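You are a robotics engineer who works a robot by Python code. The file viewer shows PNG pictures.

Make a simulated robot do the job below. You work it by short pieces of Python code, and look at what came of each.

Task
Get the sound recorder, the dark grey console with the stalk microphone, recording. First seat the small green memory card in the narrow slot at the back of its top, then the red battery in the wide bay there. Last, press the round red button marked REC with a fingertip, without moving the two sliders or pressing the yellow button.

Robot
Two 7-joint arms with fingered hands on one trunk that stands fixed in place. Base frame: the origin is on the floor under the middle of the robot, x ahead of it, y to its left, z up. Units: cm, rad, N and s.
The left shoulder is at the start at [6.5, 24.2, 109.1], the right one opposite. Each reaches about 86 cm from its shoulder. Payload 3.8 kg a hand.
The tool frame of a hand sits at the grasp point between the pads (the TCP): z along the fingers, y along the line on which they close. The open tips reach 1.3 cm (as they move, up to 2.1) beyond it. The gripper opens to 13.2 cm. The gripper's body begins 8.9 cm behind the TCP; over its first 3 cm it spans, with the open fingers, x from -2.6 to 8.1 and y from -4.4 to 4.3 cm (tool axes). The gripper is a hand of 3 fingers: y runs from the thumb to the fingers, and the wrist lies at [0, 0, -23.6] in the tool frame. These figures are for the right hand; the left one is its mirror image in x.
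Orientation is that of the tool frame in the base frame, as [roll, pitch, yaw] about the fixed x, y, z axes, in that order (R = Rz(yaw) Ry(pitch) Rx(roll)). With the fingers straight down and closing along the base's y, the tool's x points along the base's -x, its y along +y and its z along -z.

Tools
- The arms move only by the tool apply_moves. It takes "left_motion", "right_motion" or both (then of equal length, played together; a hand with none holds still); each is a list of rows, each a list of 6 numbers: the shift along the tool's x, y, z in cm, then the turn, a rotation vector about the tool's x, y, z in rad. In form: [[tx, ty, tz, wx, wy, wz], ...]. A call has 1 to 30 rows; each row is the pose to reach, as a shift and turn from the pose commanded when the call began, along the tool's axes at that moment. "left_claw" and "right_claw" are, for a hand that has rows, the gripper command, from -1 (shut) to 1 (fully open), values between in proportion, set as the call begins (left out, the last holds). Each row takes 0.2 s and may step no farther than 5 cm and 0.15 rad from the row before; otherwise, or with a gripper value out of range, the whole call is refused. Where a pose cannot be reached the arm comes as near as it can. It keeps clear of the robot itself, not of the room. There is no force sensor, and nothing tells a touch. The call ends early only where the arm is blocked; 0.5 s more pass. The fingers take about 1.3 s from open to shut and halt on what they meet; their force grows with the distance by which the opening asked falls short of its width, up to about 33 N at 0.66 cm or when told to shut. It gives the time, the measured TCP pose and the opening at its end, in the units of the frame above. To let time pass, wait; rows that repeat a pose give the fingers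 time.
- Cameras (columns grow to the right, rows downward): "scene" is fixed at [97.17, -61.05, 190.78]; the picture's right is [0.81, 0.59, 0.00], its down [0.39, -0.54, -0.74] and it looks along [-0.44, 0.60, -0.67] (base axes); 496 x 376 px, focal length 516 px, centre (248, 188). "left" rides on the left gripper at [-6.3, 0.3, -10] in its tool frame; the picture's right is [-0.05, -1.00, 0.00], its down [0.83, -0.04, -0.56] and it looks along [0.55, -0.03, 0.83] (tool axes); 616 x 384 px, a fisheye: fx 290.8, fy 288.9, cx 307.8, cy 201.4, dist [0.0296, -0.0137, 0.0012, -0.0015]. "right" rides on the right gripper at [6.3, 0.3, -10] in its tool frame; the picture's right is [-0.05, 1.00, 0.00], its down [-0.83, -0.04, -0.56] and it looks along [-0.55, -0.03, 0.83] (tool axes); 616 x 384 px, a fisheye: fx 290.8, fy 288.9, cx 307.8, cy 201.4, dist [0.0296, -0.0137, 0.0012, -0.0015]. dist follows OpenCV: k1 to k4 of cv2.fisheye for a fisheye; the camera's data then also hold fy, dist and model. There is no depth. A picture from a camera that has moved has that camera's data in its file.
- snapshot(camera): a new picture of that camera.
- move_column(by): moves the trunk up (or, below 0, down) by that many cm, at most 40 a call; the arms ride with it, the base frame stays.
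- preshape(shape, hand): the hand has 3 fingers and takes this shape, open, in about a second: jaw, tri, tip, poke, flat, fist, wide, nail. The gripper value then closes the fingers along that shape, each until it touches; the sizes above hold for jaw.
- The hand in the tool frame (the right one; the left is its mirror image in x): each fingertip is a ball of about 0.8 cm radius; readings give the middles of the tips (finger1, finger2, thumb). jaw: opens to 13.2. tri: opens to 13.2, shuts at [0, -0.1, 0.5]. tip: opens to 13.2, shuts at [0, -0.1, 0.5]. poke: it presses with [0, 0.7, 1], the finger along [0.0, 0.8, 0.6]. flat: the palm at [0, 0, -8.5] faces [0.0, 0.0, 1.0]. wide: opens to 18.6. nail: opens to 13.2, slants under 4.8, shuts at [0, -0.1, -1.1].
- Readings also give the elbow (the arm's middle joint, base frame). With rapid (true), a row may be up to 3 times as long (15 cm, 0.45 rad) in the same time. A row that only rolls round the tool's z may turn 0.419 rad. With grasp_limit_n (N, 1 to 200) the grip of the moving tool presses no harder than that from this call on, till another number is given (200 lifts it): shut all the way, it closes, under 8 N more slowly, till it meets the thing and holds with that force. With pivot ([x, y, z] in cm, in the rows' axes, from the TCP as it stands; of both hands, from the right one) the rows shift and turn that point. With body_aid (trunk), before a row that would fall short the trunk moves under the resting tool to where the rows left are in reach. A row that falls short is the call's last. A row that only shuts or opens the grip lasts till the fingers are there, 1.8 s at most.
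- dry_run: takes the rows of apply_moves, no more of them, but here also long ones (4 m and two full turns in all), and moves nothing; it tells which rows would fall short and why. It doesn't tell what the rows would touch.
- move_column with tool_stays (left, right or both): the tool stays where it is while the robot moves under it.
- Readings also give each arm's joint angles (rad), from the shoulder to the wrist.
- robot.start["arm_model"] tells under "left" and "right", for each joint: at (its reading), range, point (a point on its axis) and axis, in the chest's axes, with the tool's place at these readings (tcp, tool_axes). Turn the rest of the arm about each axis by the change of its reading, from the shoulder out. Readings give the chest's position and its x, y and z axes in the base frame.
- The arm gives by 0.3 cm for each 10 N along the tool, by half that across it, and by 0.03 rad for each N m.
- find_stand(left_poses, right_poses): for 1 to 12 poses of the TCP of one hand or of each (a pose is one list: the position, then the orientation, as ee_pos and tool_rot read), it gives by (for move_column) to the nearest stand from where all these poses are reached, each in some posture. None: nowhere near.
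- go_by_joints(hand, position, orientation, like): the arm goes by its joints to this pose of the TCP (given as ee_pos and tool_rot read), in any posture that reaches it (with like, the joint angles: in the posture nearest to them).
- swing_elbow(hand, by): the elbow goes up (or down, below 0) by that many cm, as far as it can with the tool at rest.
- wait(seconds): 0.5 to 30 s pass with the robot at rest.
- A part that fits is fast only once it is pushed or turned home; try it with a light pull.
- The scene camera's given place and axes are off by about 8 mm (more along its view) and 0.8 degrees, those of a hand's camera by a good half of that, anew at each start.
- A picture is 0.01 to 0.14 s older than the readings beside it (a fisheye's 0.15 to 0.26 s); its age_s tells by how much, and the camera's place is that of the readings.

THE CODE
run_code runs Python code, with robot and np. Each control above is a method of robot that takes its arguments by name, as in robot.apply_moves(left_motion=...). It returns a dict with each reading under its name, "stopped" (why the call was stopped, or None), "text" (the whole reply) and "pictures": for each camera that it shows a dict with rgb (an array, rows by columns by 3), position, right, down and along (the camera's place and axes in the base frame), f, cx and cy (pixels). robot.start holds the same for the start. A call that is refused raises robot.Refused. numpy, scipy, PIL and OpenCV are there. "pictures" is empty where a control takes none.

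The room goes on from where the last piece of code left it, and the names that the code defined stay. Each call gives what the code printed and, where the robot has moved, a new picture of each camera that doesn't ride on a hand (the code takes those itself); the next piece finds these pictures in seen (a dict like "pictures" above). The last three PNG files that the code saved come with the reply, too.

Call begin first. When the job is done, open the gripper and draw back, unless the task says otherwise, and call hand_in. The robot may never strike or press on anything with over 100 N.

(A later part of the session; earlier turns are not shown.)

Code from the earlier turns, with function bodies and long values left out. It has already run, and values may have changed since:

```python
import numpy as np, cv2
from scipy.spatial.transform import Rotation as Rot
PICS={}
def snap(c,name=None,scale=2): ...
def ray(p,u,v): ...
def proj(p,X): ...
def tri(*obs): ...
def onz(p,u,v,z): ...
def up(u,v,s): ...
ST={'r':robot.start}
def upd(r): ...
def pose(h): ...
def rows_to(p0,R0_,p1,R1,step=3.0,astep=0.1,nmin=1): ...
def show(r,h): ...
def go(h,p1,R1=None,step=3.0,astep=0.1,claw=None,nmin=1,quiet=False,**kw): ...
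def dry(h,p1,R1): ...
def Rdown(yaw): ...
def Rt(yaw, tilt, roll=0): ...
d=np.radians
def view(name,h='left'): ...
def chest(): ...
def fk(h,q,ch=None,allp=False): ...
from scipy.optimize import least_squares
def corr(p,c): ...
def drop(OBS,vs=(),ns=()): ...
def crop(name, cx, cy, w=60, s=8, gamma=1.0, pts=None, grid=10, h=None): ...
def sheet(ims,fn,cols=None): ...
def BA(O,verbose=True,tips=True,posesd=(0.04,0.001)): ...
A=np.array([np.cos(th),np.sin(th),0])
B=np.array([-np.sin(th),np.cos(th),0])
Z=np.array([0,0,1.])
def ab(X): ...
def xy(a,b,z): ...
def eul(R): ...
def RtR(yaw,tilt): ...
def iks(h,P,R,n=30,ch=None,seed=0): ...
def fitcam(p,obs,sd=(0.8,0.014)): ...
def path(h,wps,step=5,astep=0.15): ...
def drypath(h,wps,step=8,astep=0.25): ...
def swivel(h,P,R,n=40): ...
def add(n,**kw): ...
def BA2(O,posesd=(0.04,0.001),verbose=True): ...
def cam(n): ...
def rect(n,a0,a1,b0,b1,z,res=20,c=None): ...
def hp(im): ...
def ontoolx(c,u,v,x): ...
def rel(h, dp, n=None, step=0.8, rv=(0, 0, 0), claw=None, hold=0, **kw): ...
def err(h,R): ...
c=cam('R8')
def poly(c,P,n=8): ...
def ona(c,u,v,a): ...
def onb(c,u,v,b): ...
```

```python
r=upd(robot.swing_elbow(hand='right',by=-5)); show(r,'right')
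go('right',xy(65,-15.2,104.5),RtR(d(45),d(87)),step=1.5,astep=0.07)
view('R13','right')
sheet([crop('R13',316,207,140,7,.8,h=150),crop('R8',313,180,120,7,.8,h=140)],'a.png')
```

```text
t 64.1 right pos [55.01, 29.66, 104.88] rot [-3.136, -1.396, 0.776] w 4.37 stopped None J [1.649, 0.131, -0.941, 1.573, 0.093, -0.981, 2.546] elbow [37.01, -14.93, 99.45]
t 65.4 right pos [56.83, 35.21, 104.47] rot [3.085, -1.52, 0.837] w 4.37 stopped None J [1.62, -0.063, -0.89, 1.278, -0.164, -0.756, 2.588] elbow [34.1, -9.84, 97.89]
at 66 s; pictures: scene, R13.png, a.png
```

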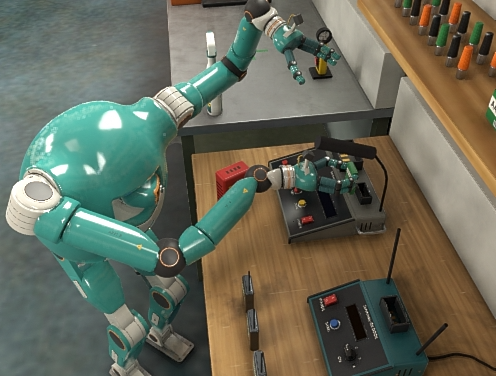

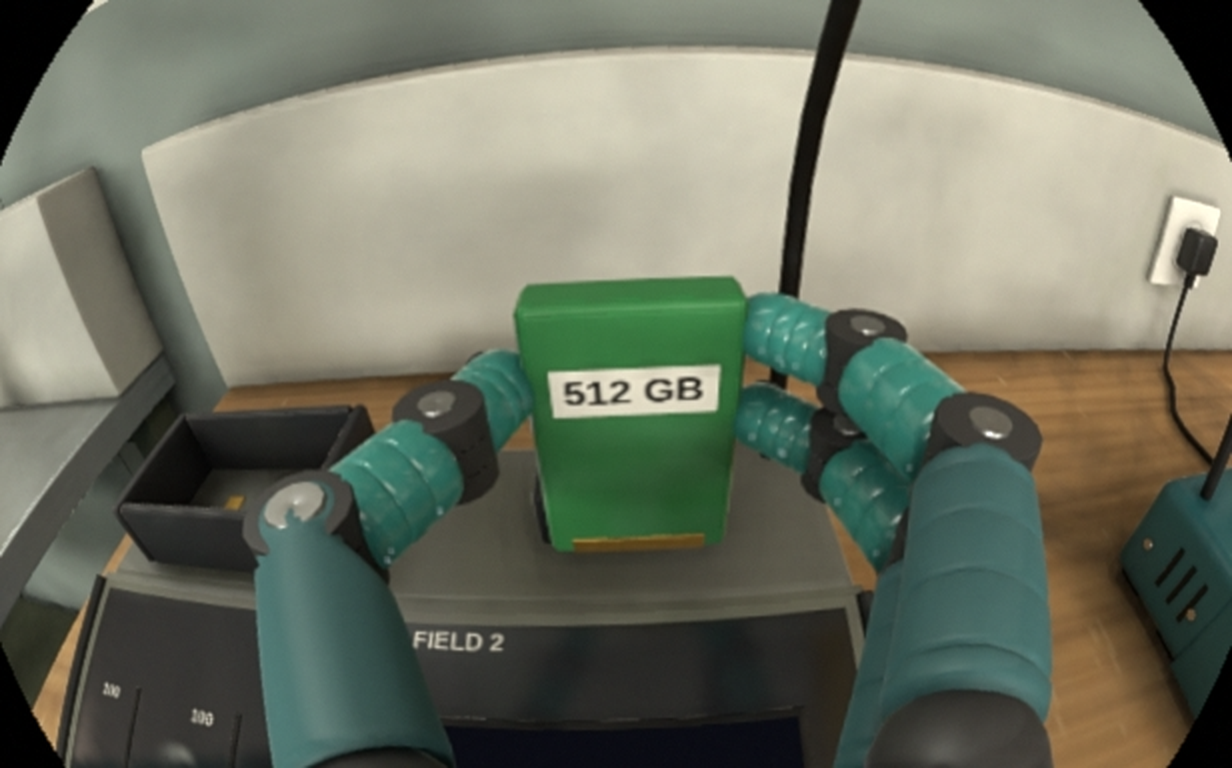

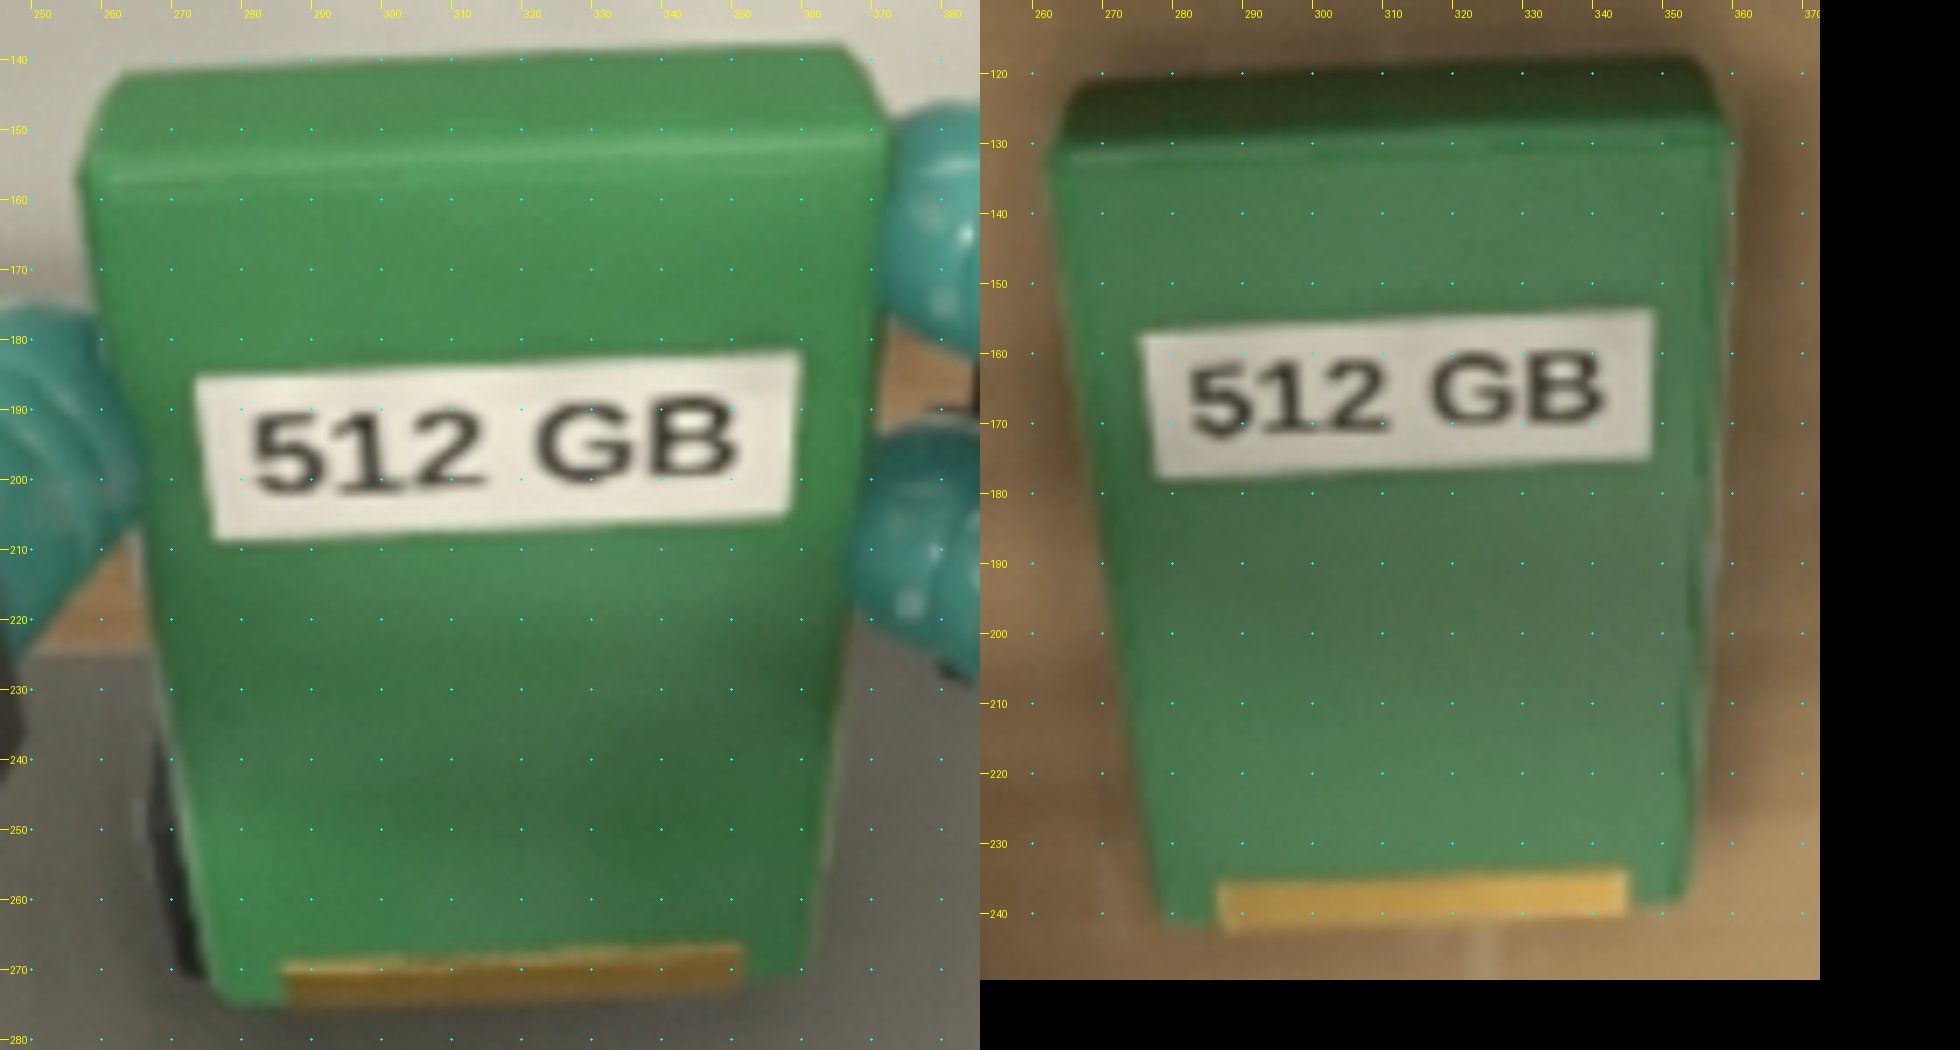

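```python
c8=cam('R8')
f8=[(275.2,157),(349,153.6),(348.4,175),(277.8,178),(286.3,235.6),(345.1,233.6)]
F=np.array([ab(onz(c8,*q,89.52)) for q in f8]); print(F)
cen=np.array([40.75,F[:,1].mean(),88.79]); Fc=F-cen; print(cen)
f13=np.array([(273.3,185.3),(360,181.7),(358.3,205),(276.2,208.9),(285.9,268.8),(351.8,266)])
def pnp(c,Fc,uv,R0_,t0):
    def res(x): return (proj(c,Fc@(Rot.from_rotvec(x[3:]).as_matrix()@R0_).T+x[:3])-uv).ravel()
    s=least_squares(res,np.r_[t0,0,0,0]); 
    return s.x[:3],Rot.from_rotvec(s.x[3:]).as_matrix()@R0_,s.fun
Rcard_goal=np.stack([Z,B,-A],1)
c13=cam('R13')
t,Rc,rs=pnp(c13,Fc,f13,Rcard_goal,xy(65.6,-15.2,102.7)); print(ab(t),np.degrees(ab(Rot.from_matrix(Rc@Rcard_goal.T).as_rotvec())),rs)
P_,R_=pose('right'); print('in tool',(t-P_)@R_, 'err tool',err('right',RtR(d(45),d(87))), ab(P_))
def camframe(c):
    return np.array(c['position']),np.stack([c['right'],c['down'],c['along']],1)
o,Bm=camframe(c13); card_in_cam=((t-o)@Bm,Bm.T@Rc)
def slotpolys(a0=69.88,b0=-15.12):
    return [[xy(a0+sa*ha,b0+sb*hb,z) for sa,sb in [(1,1),(1,-1),(-1,-1),(-1,1),(1,1)]] for ha,hb,z in [(1.5,3.1,97.4),(.92,2.52,97.4),(1.5,3.1,95.22)]]
sheet([crop(n,cx,cy,130,7,.5,pts=[poly(cam(n),p) for p in slotpolys()],h=80) for n,cx,cy in [('R6',316,240),('R4',272,66),('L3',443,177),('L4',478,128)]],'a.png',2)
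```

```text
[[ 43.04 -13.32  89.52]
 [ 43.04 -16.98  89.52]
 [ 41.79 -16.98  89.52]
 [ 41.8  -13.32  89.52]
 [ 37.68 -13.38  89.52]
 [ 37.64 -16.93  89.52]]
[ 40.75 -15.15  88.79]
[ 65.65 -15.41 102.62] [0.49 0.17 0.81] [-0.06  0.23  0.02 -0.16 -0.    0.08  0.1  -0.18 -0.04 -0.04 -0.02  0.07]
in tool [-1.81  0.12  0.66] err tool [-0.16 -0.09 -0.28] [ 65.08 -15.29 104.47]
at 66 s; pictures: a.png
```

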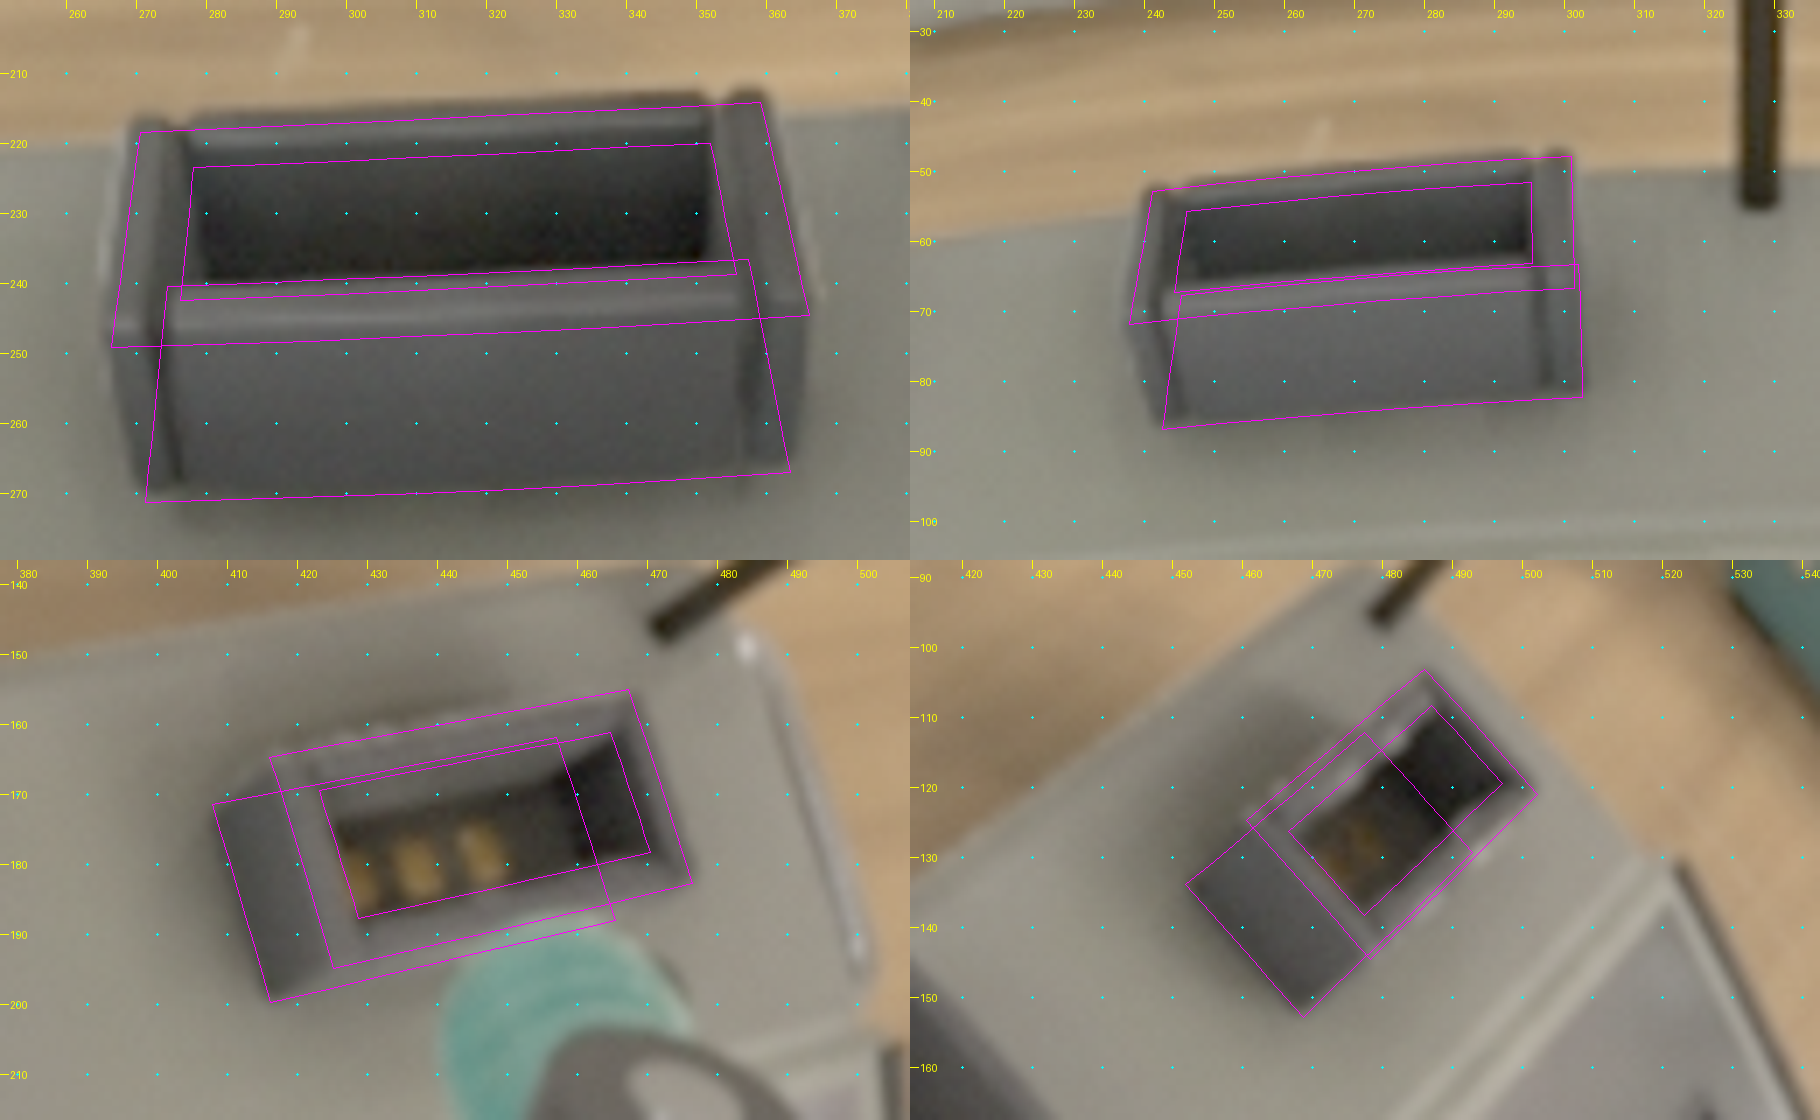

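```python
go('left',[46,57,108],Rt(d(0),d(55)))
def cardnow(n):
    o,Bm=camframe(cam(n)); t=o+Bm@card_in_cam[0]; Rc=Bm@card_in_cam[1]
    e=Rot.from_matrix(Rc@Rcard_goal.T).as_rotvec()
    print('card centre',ab(t),'bottom',ab(t-3.75*Rc[:,0]),'err deg',np.degrees(ab(e)))
    return t,Rc,e
view('R14','right'); t,Rc,e=cardnow('R14')
def place(h,t,e,tg,step=0.8,k=1.0):
    P,_=pose(h); dR=Rot.from_rotvec(-e*k)
    newP=tg+dR.apply(P-t)
    return rel(h,newP-P,rv=-e*k,step=step)
place('right',t,e,xy(69.9,-15.12,101.95),k=0.8)
view('R15','right'); t,Rc,e=cardnow('R15'); view('L9')
def box(t,Rc,hs):
    s=[(1,1),(1,-1),(-1,-1),(-1,1),(1,1)]
    out=[[t+Rc@(np.array([i,j,k])*hs) for i,j in s] for k in (1,-1)]
    out+=[[t+Rc@(np.array([i,j,k])*hs) for k in (1,-1)] for i,j in s[:4]]
    return out
HC=np.array([3.75,2.3,.73])
u=proj(cam('L9'),xy(69.9,-15.1,99.5))[0]
sheet([crop('R15',316,265,130,7,.5,pts=[poly(cam('R15'),p) for p in slotpolys()[:2]],h=110),crop('L9',*u,110,7,.6),crop('L9',*u,110,7,.6,pts=[poly(cam('L9'),p) for p in slotpolys()[:2]+box(t,Rc,HC)])],'a.png',2)
```

```text
t 67.7 left pos [46.09, 56.86, 107.81] rot [3.14, 0.953, 3.137] w 13.17 stopped None J [-0.168, 1.328, 1.14, 1.888, -1.655, 1.199, -1.496] elbow [1.83, 55.97, 104.88]
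card centre [ 65.65 -15.41 102.63] bottom [ 65.63 -15.38  98.89] err deg [0.49 0.17 0.81]
t 69.8 abz [ 69.29 -14.9  103.89] w 4.37 stopped None
card centre [ 69.98 -14.92 102.17] bottom [ 69.99 -14.92  98.42] err deg [-0.02 -0.14  0.31]
at 71 s; pictures: scene, R15.png, L9.png, a.png
```

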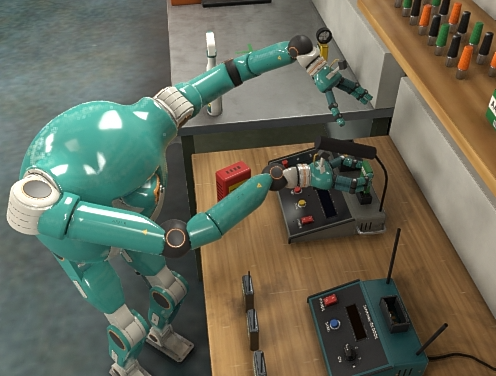

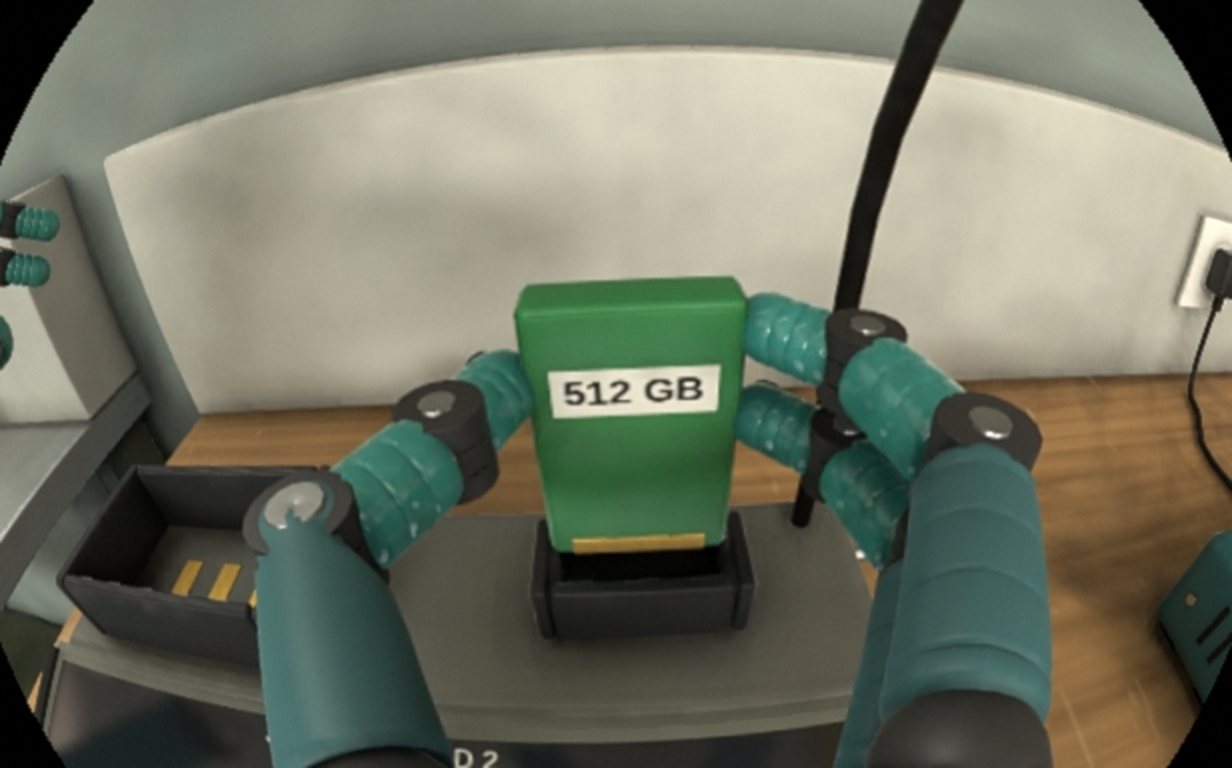

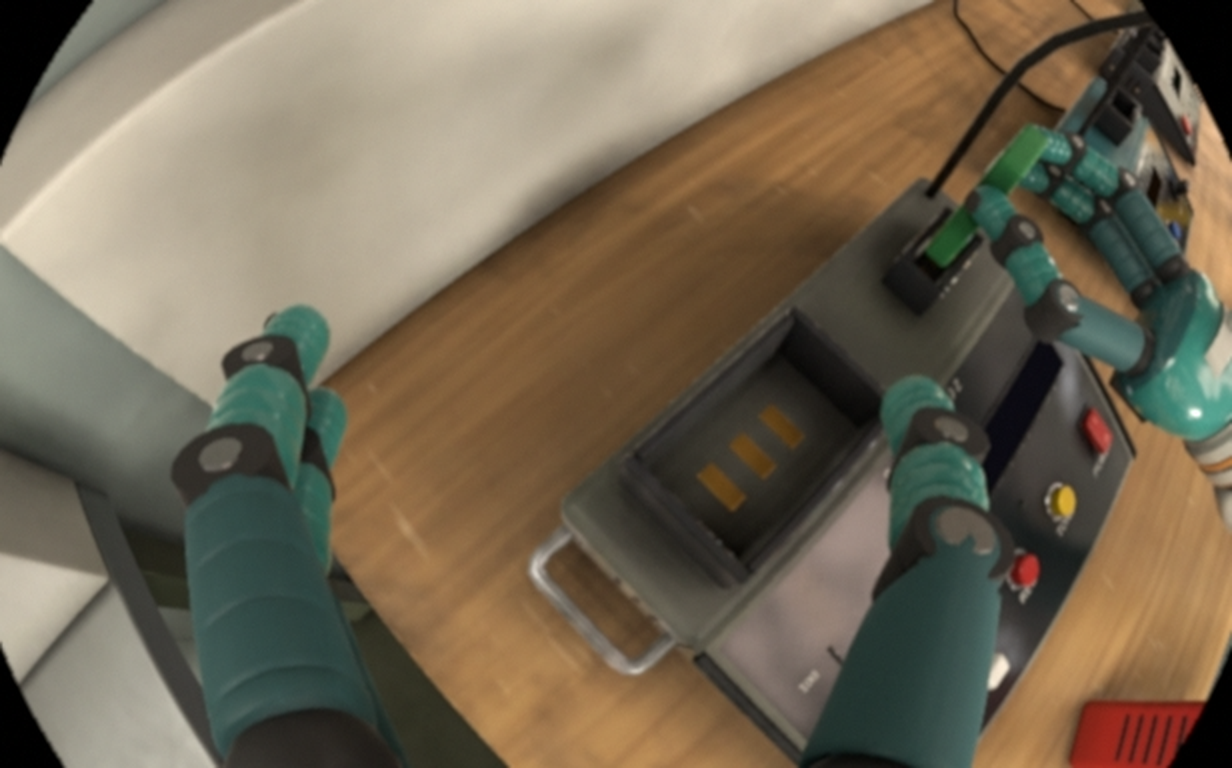

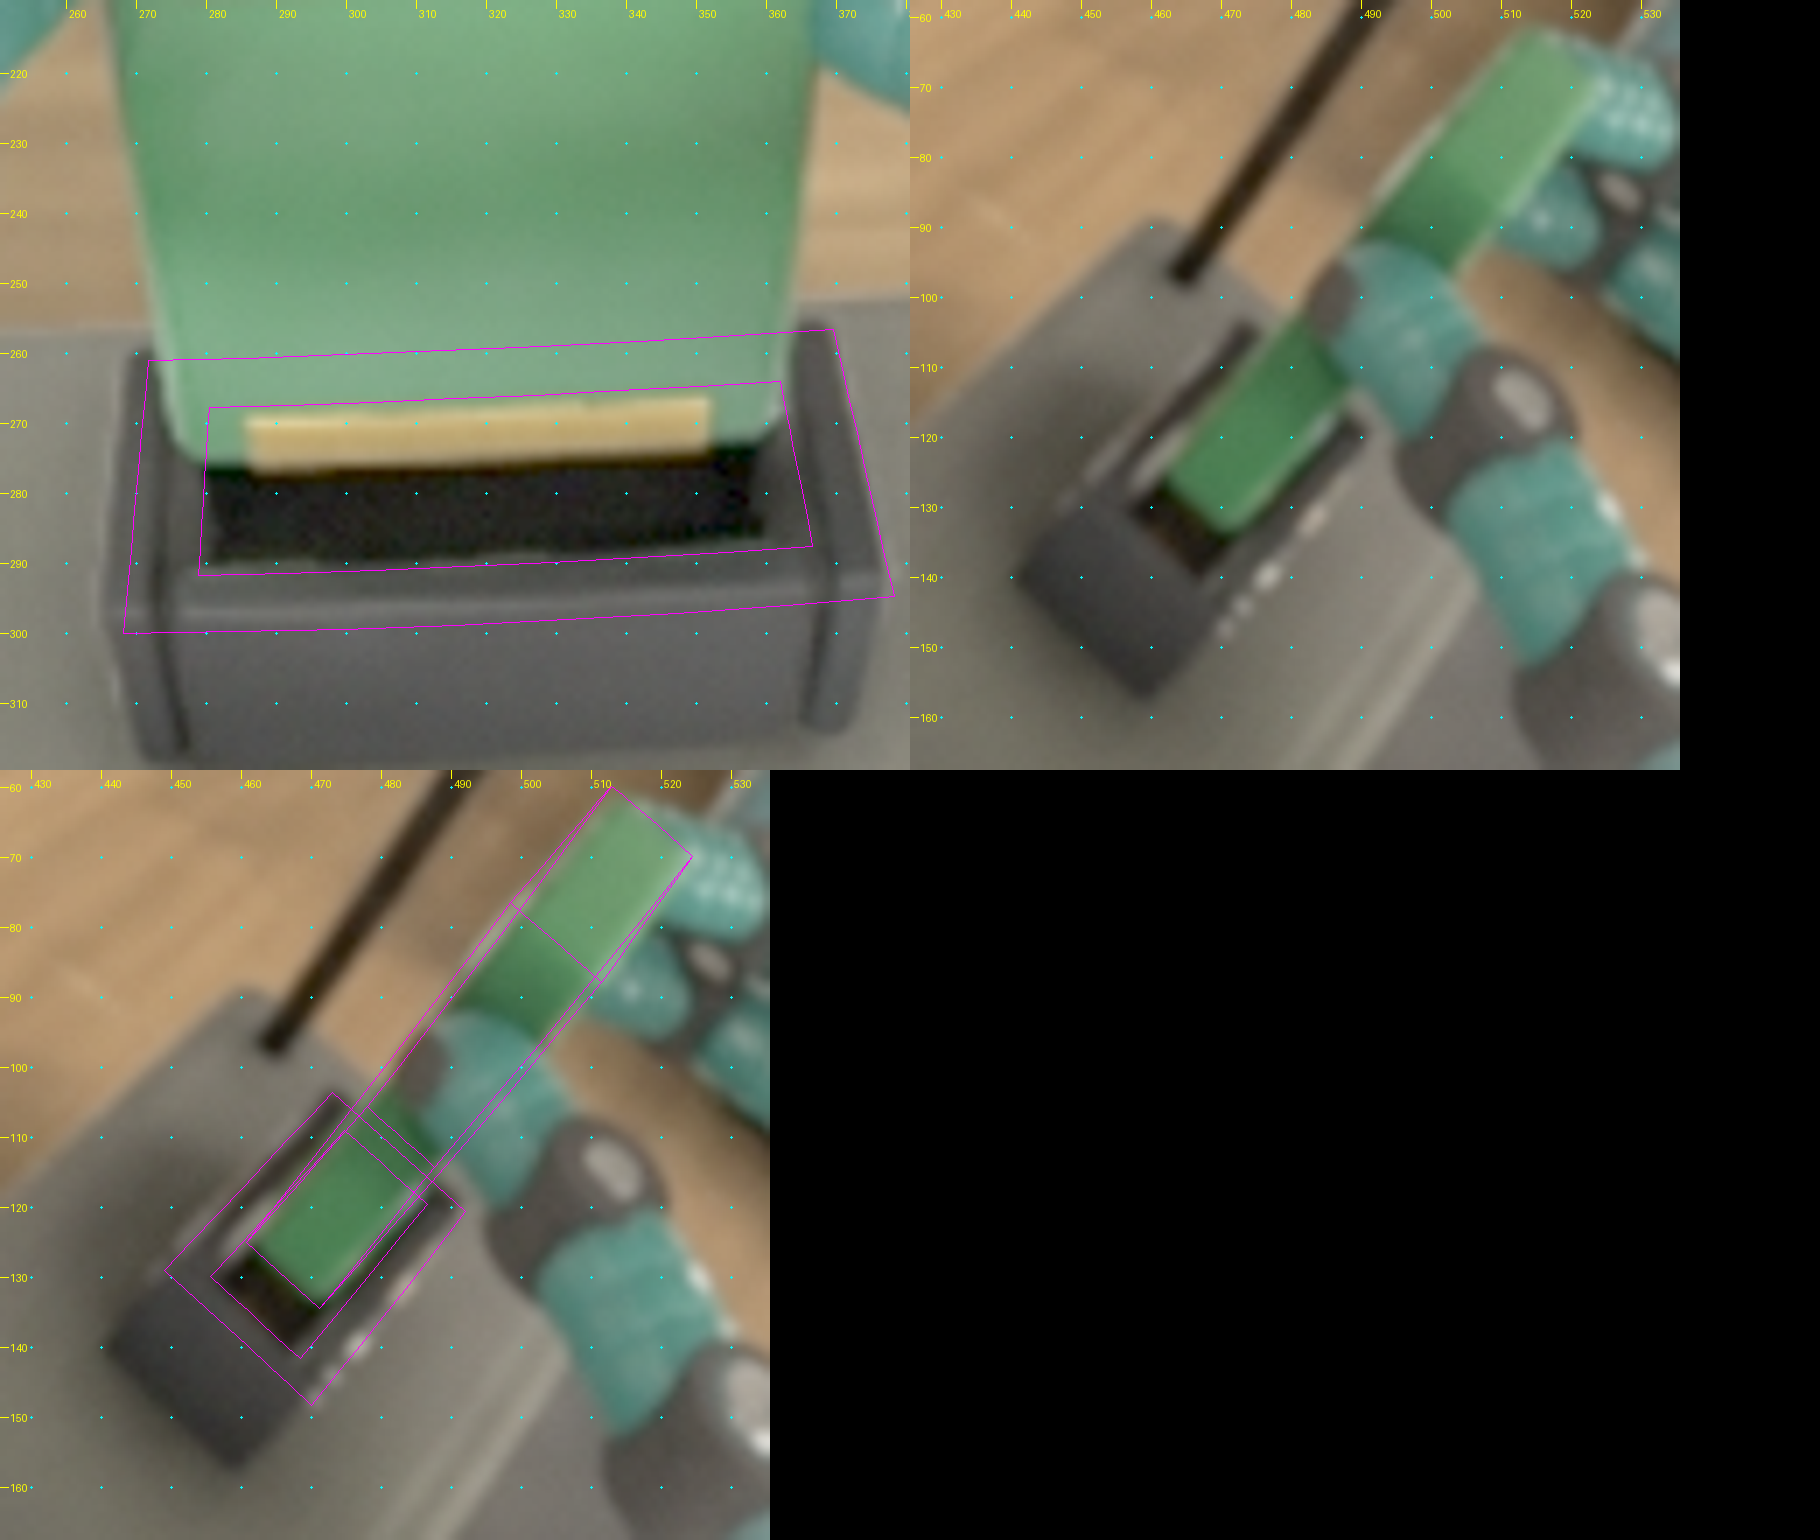

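```python
rel('right',xy(-0.06,-0.05,-0.6),step=0.3)
rel('right',xy(0,0,-0.9),step=0.2)
view('R16','right'); t,Rc,e=cardnow('R16'); view('L10')
sheet([crop('R16',316,220,150,5,.6,h=170),crop('L10',*u,110,7,.6)],'a.png',2)
print(ST['r']['right_fingertips'])
```

```text
t 71.6 abz [ 69.35 -14.77 103.14] w 4.36 stopped None
t 73.1 abz [ 69.09 -14.94 102.24] w 4.36 stopped None
card centre [ 69.98 -14.98 100.5 ] bottom [ 70.   -14.98  96.75] err deg [-0.03 -0.18  0.29]
[[1.16, 3.01, 0.55], [-1.23, 2.93, 0.45], [-0.06, -2.96, 0.44]]
at 74 s; pictures: scene, R16.png, L10.png, a.png
```

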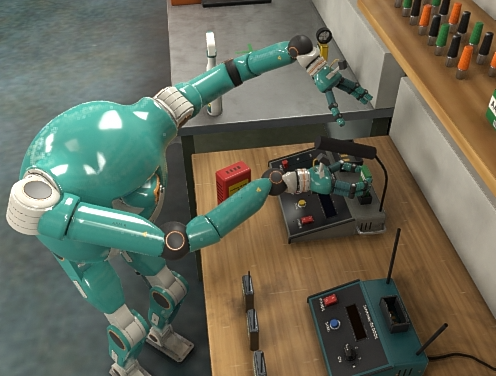

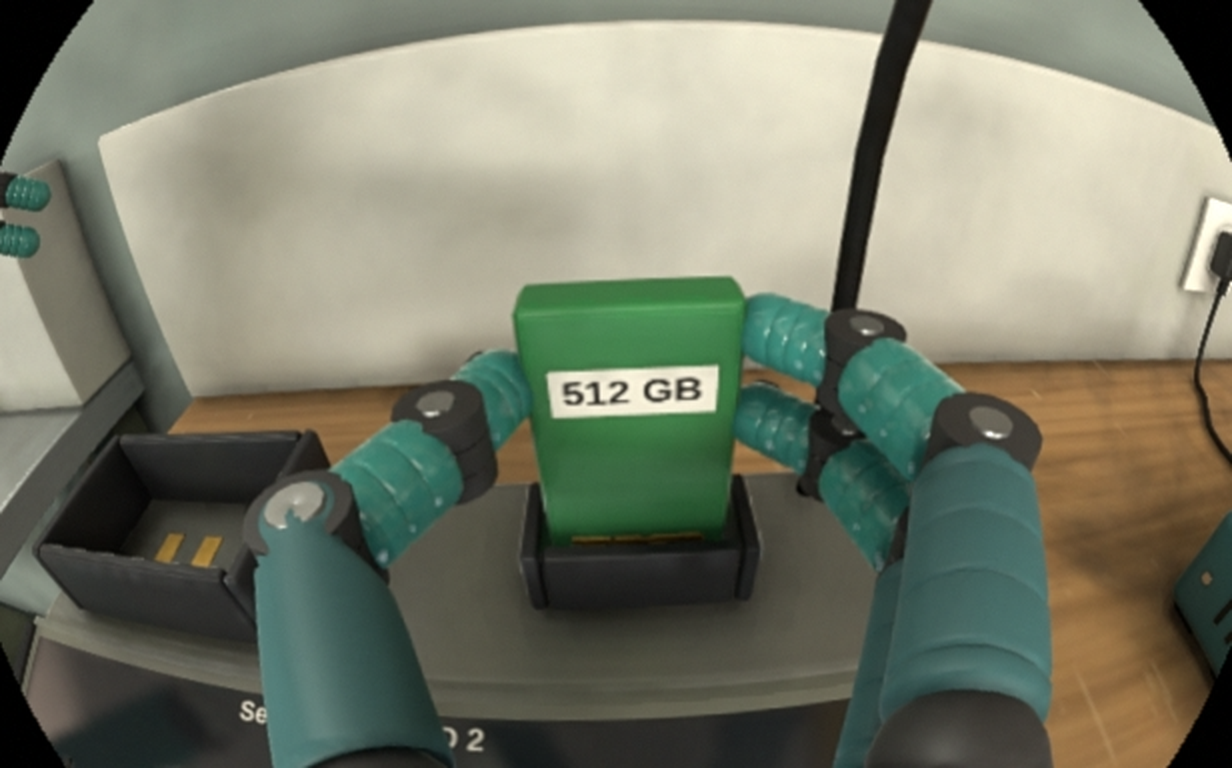

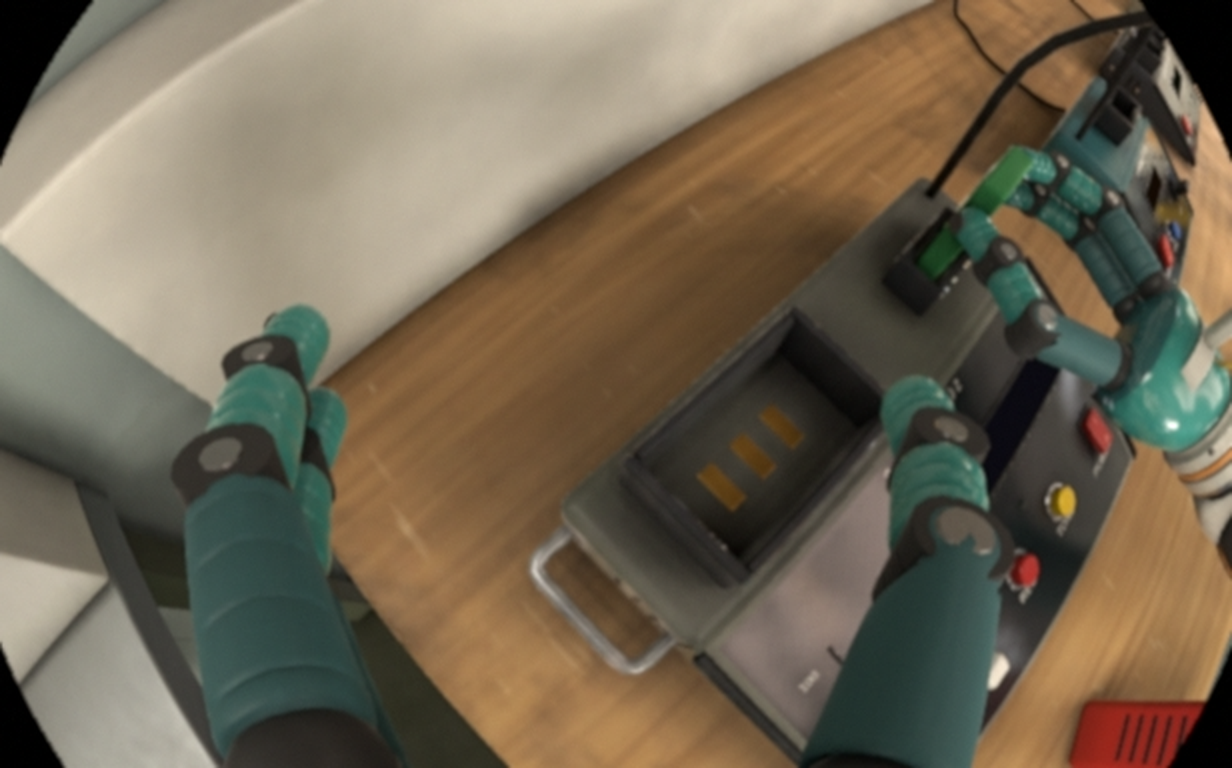

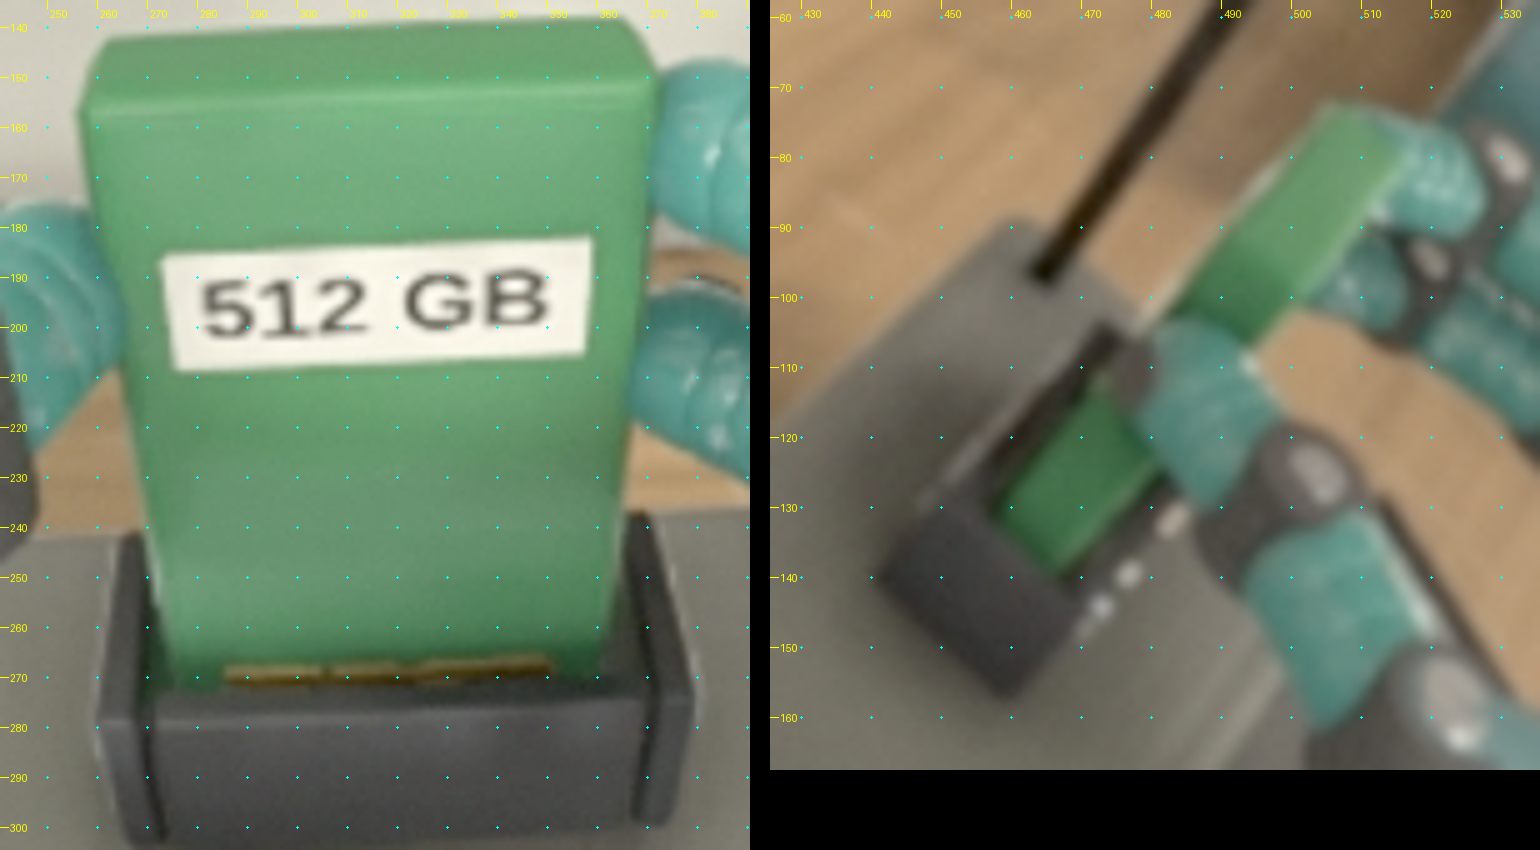

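```python
def shift(n0,n1,box_):
    x0,y0,x1,y1=box_
    g0=cv2.cvtColor(PICS[n0]['rgb'],cv2.COLOR_RGB2GRAY).astype(np.float32);g1=cv2.cvtColor(PICS[n1]['rgb'],cv2.COLOR_RGB2GRAY).astype(np.float32)
    T=g0[y0:y1,x0:x1]; m=cv2.matchTemplate(g1,T,cv2.TM_CCOEFF_NORMED)
    mm=np.full_like(m,-1); mm[max(0,y0-25):y0+25,max(0,x0-25):x0+25]=m[max(0,y0-25):y0+25,max(0,x0-25):x0+25]
    y,x=np.unravel_index(mm.argmax(),m.shape)
    sp=lambda a,b,c:(a-c)/(2*(a-2*b+c))
    return np.round([x+sp(m[y,x-1],m[y,x],m[y,x+1])-x0,y+sp(m[y-1,x],m[y,x],m[y+1,x])-y0,m[y,x]],2)
def qv(name,h):
    robot.wait(seconds=0.5); PICS[name]=robot.snapshot(camera=h)['pictures'][h]
prev='R16'
for i,dp in enumerate([(-0.03,-0.08,-0.5),(0,0,-0.4),(0,0,-0.4)]):
    rel('right',xy(*dp),step=0.2); n='R17_%d'%i; qv(n,'right')
    print('  label',shift('R16',n,(268,178,364,212)),'console step',shift(prev,n,(258,288,285,310))); cardnow(n); prev=n
view('R17','right')
```

```text
t 75.1 abz [ 69.21 -14.96 101.83] w 4.36 stopped None
  label [-0.01 -0.    1.  ] console step [-2.68 -5.1   0.99]
card centre [ 69.92 -15.13 100.1 ] bottom [ 69.93 -15.13  96.35] err deg [-0.   -0.14  0.22]
t 76.3 abz [ 69.2  -15.11 101.46] w 4.36 stopped None
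  label [-0.  0.  1.] console step [-2.18 -3.22  0.99]
card centre [ 69.86 -15.15  99.69] bottom [ 69.87 -15.15  95.94] err deg [-0.   -0.17  0.31]
t 77.7 abz [ 69.23 -15.03 100.9 ] w 4.36 stopped None
  label [-0.02  0.    1.  ] console step [-1.14 -4.51  0.99]
card centre [ 69.9  -15.2   99.29] bottom [ 69.91 -15.2   95.54] err deg [-0.03 -0.22  0.3 ]
at 79 s; pictures: scene, R17.png
```

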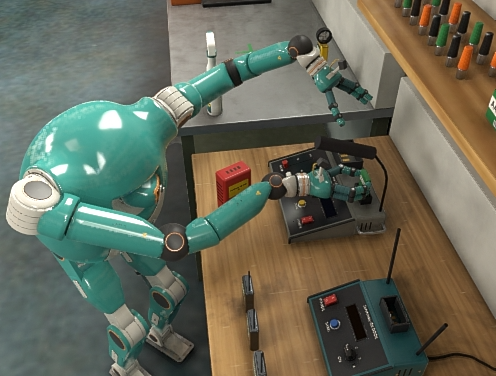

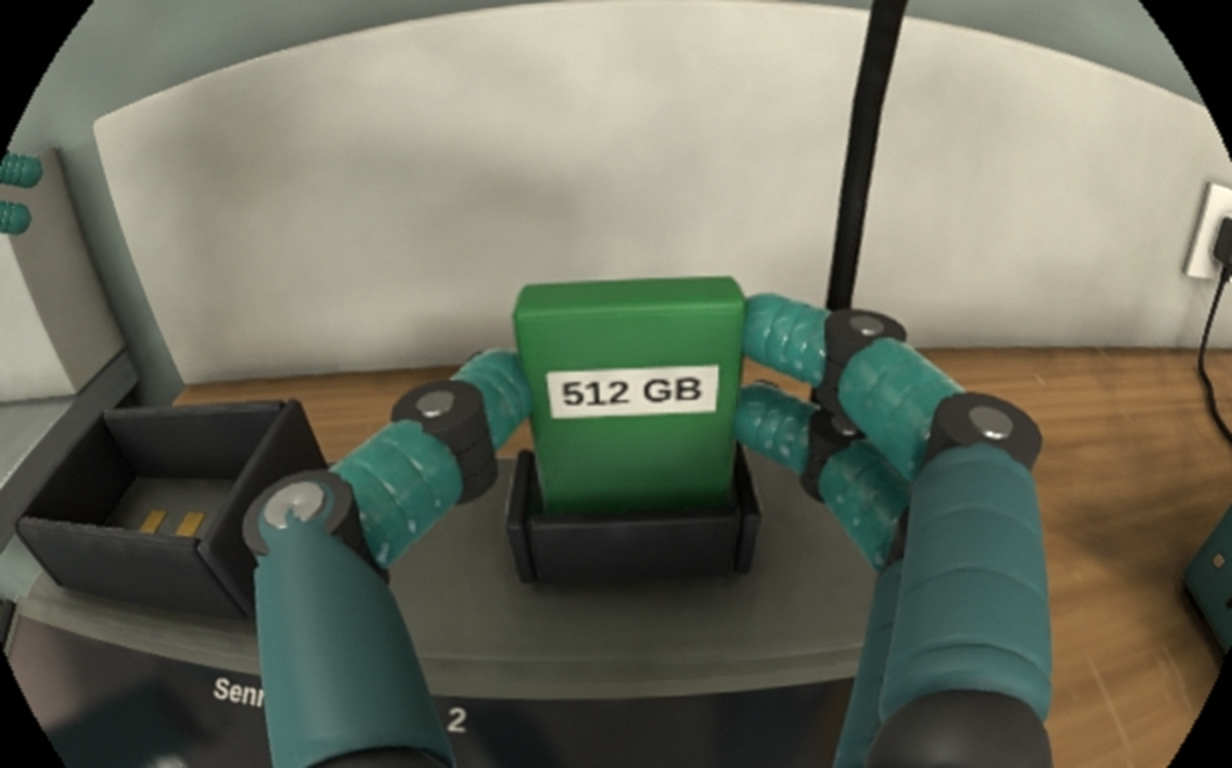

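```python
for i,dp in enumerate([(0,0.05,-0.25),(0,0,-0.2),(0,0,-0.2)]):
    rel('right',xy(*dp),step=0.13); n='R18_%d'%i; qv(n,'right')
    print('  label',shift('R16',n,(268,178,364,212)),'console step',shift(prev,n,(250,272,280,298)),ST['r']['right_fingertips']); cardnow(n); prev=n
view('R18','right')
```

```text
t 79.3 abz [ 69.11 -14.91 100.82] w 4.36 stopped None
  label [-0.02  0.    1.  ] console step [ 1.78 -2.43  0.98] [[1.16, 3.01, 0.55], [-1.23, 2.93, 0.45], [-0.06, -2.96, 0.44]]
card centre [ 69.78 -15.04  99.12] bottom [ 69.79 -15.05  95.37] err deg [-0.15 -0.16  0.28]
t 80.6 abz [ 69.13 -14.91 100.6 ] w 4.36 stopped None
  label [-0.02 -0.    1.  ] console step [-1.99 -1.24  0.99] [[1.16, 3.01, 0.55], [-1.23, 2.93, 0.45], [-0.06, -2.96, 0.44]]
card centre [ 69.88 -15.1   99.03] bottom [ 69.89 -15.1   95.28] err deg [-0.02 -0.12  0.42]
t 81.7 abz [ 69.19 -15.07 100.5 ] w 4.36 stopped None
  label [-0.04 -0.48  0.96] console step [-0.09 -1.06  1.  ] [[1.16, 3.01, 0.55], [-1.23, 2.93, 0.45], [-0.06, -2.96, 0.44]]
card centre [ 69.8  -15.13  98.77] bottom [ 69.83 -15.14  95.02] err deg [-0.09 -0.46  0.34]
at 83 s; pictures: scene, R18.png
```

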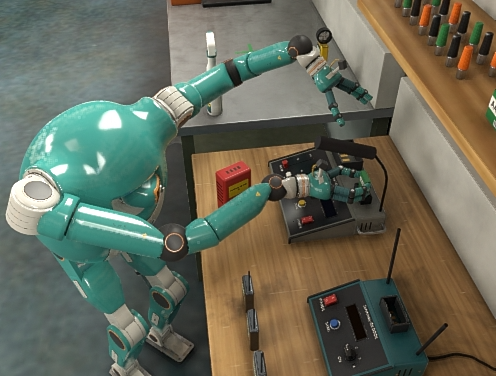

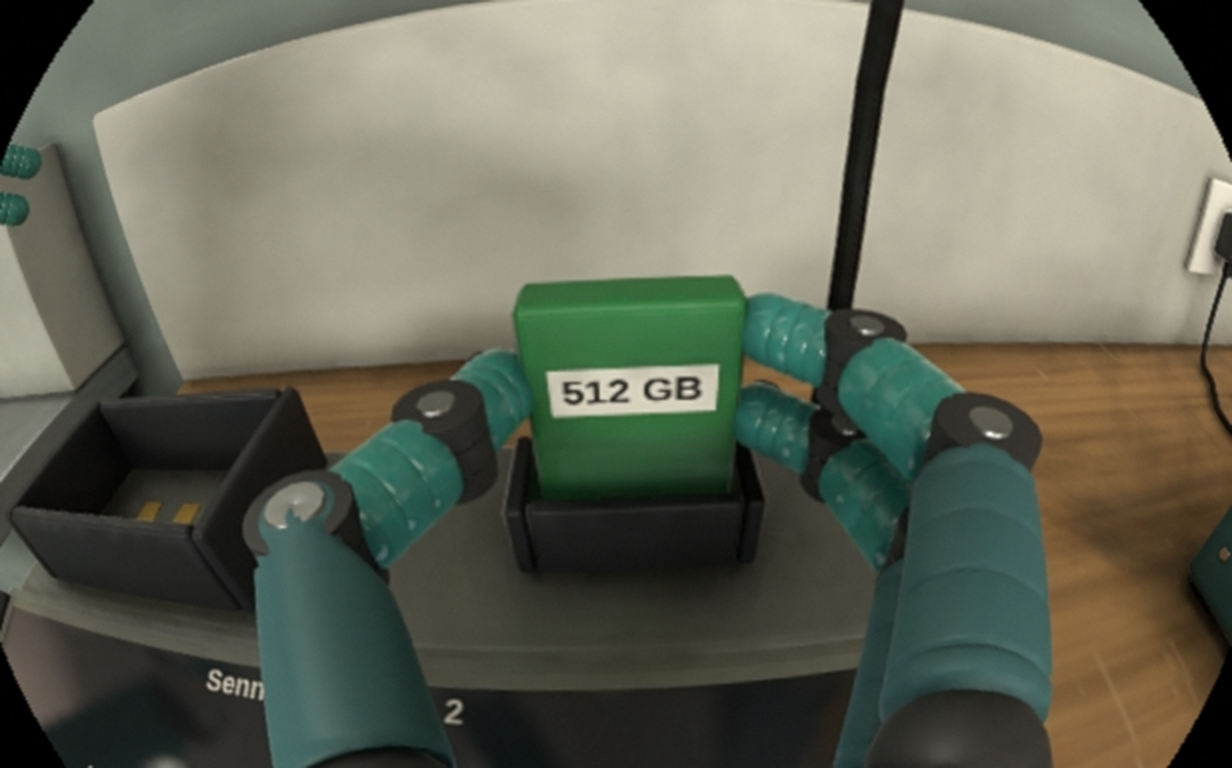

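```python
for i,dp in enumerate([(0,0,-0.2),(0,0,-0.2)]):
    rel('right',xy(*dp),step=0.1); n='R19_%d'%i; qv(n,'right')
    print('  label',shift('R16',n,(268,178,364,212)),'console step',shift(prev,n,(250,266,280,292)),ST['r']['right_fingertips']); cardnow(n); prev=n
view('R19','right'); view('L11')
```

```text
t 83.2 abz [ 69.17 -15.06 100.49] w 4.36 stopped None
  label [ 0.09 -0.78  0.98] console step [ 0.01 -0.05  0.99] [[1.16, 3.01, 0.55], [-1.23, 2.93, 0.45], [-0.06, -2.96, 0.44]]
card centre [ 69.88 -15.09  98.93] bottom [ 69.89 -15.09  95.18] err deg [ 0.06 -0.16  0.29]
t 84.2 abz [ 69.15 -15.04 100.47] w 4.36 stopped None
  label [ 0.14 -1.17  0.99] console step [-0.06 -0.74  0.99] [[1.16, 3.01, 0.55], [-1.23, 2.93, 0.45], [-0.06, -2.96, 0.44]]
card centre [ 69.79 -14.93  98.77] bottom [ 69.82 -14.93  95.02] err deg [ 0.02 -0.36  0.37]
at 86 s; pictures: scene, R19.png, L11.png
```

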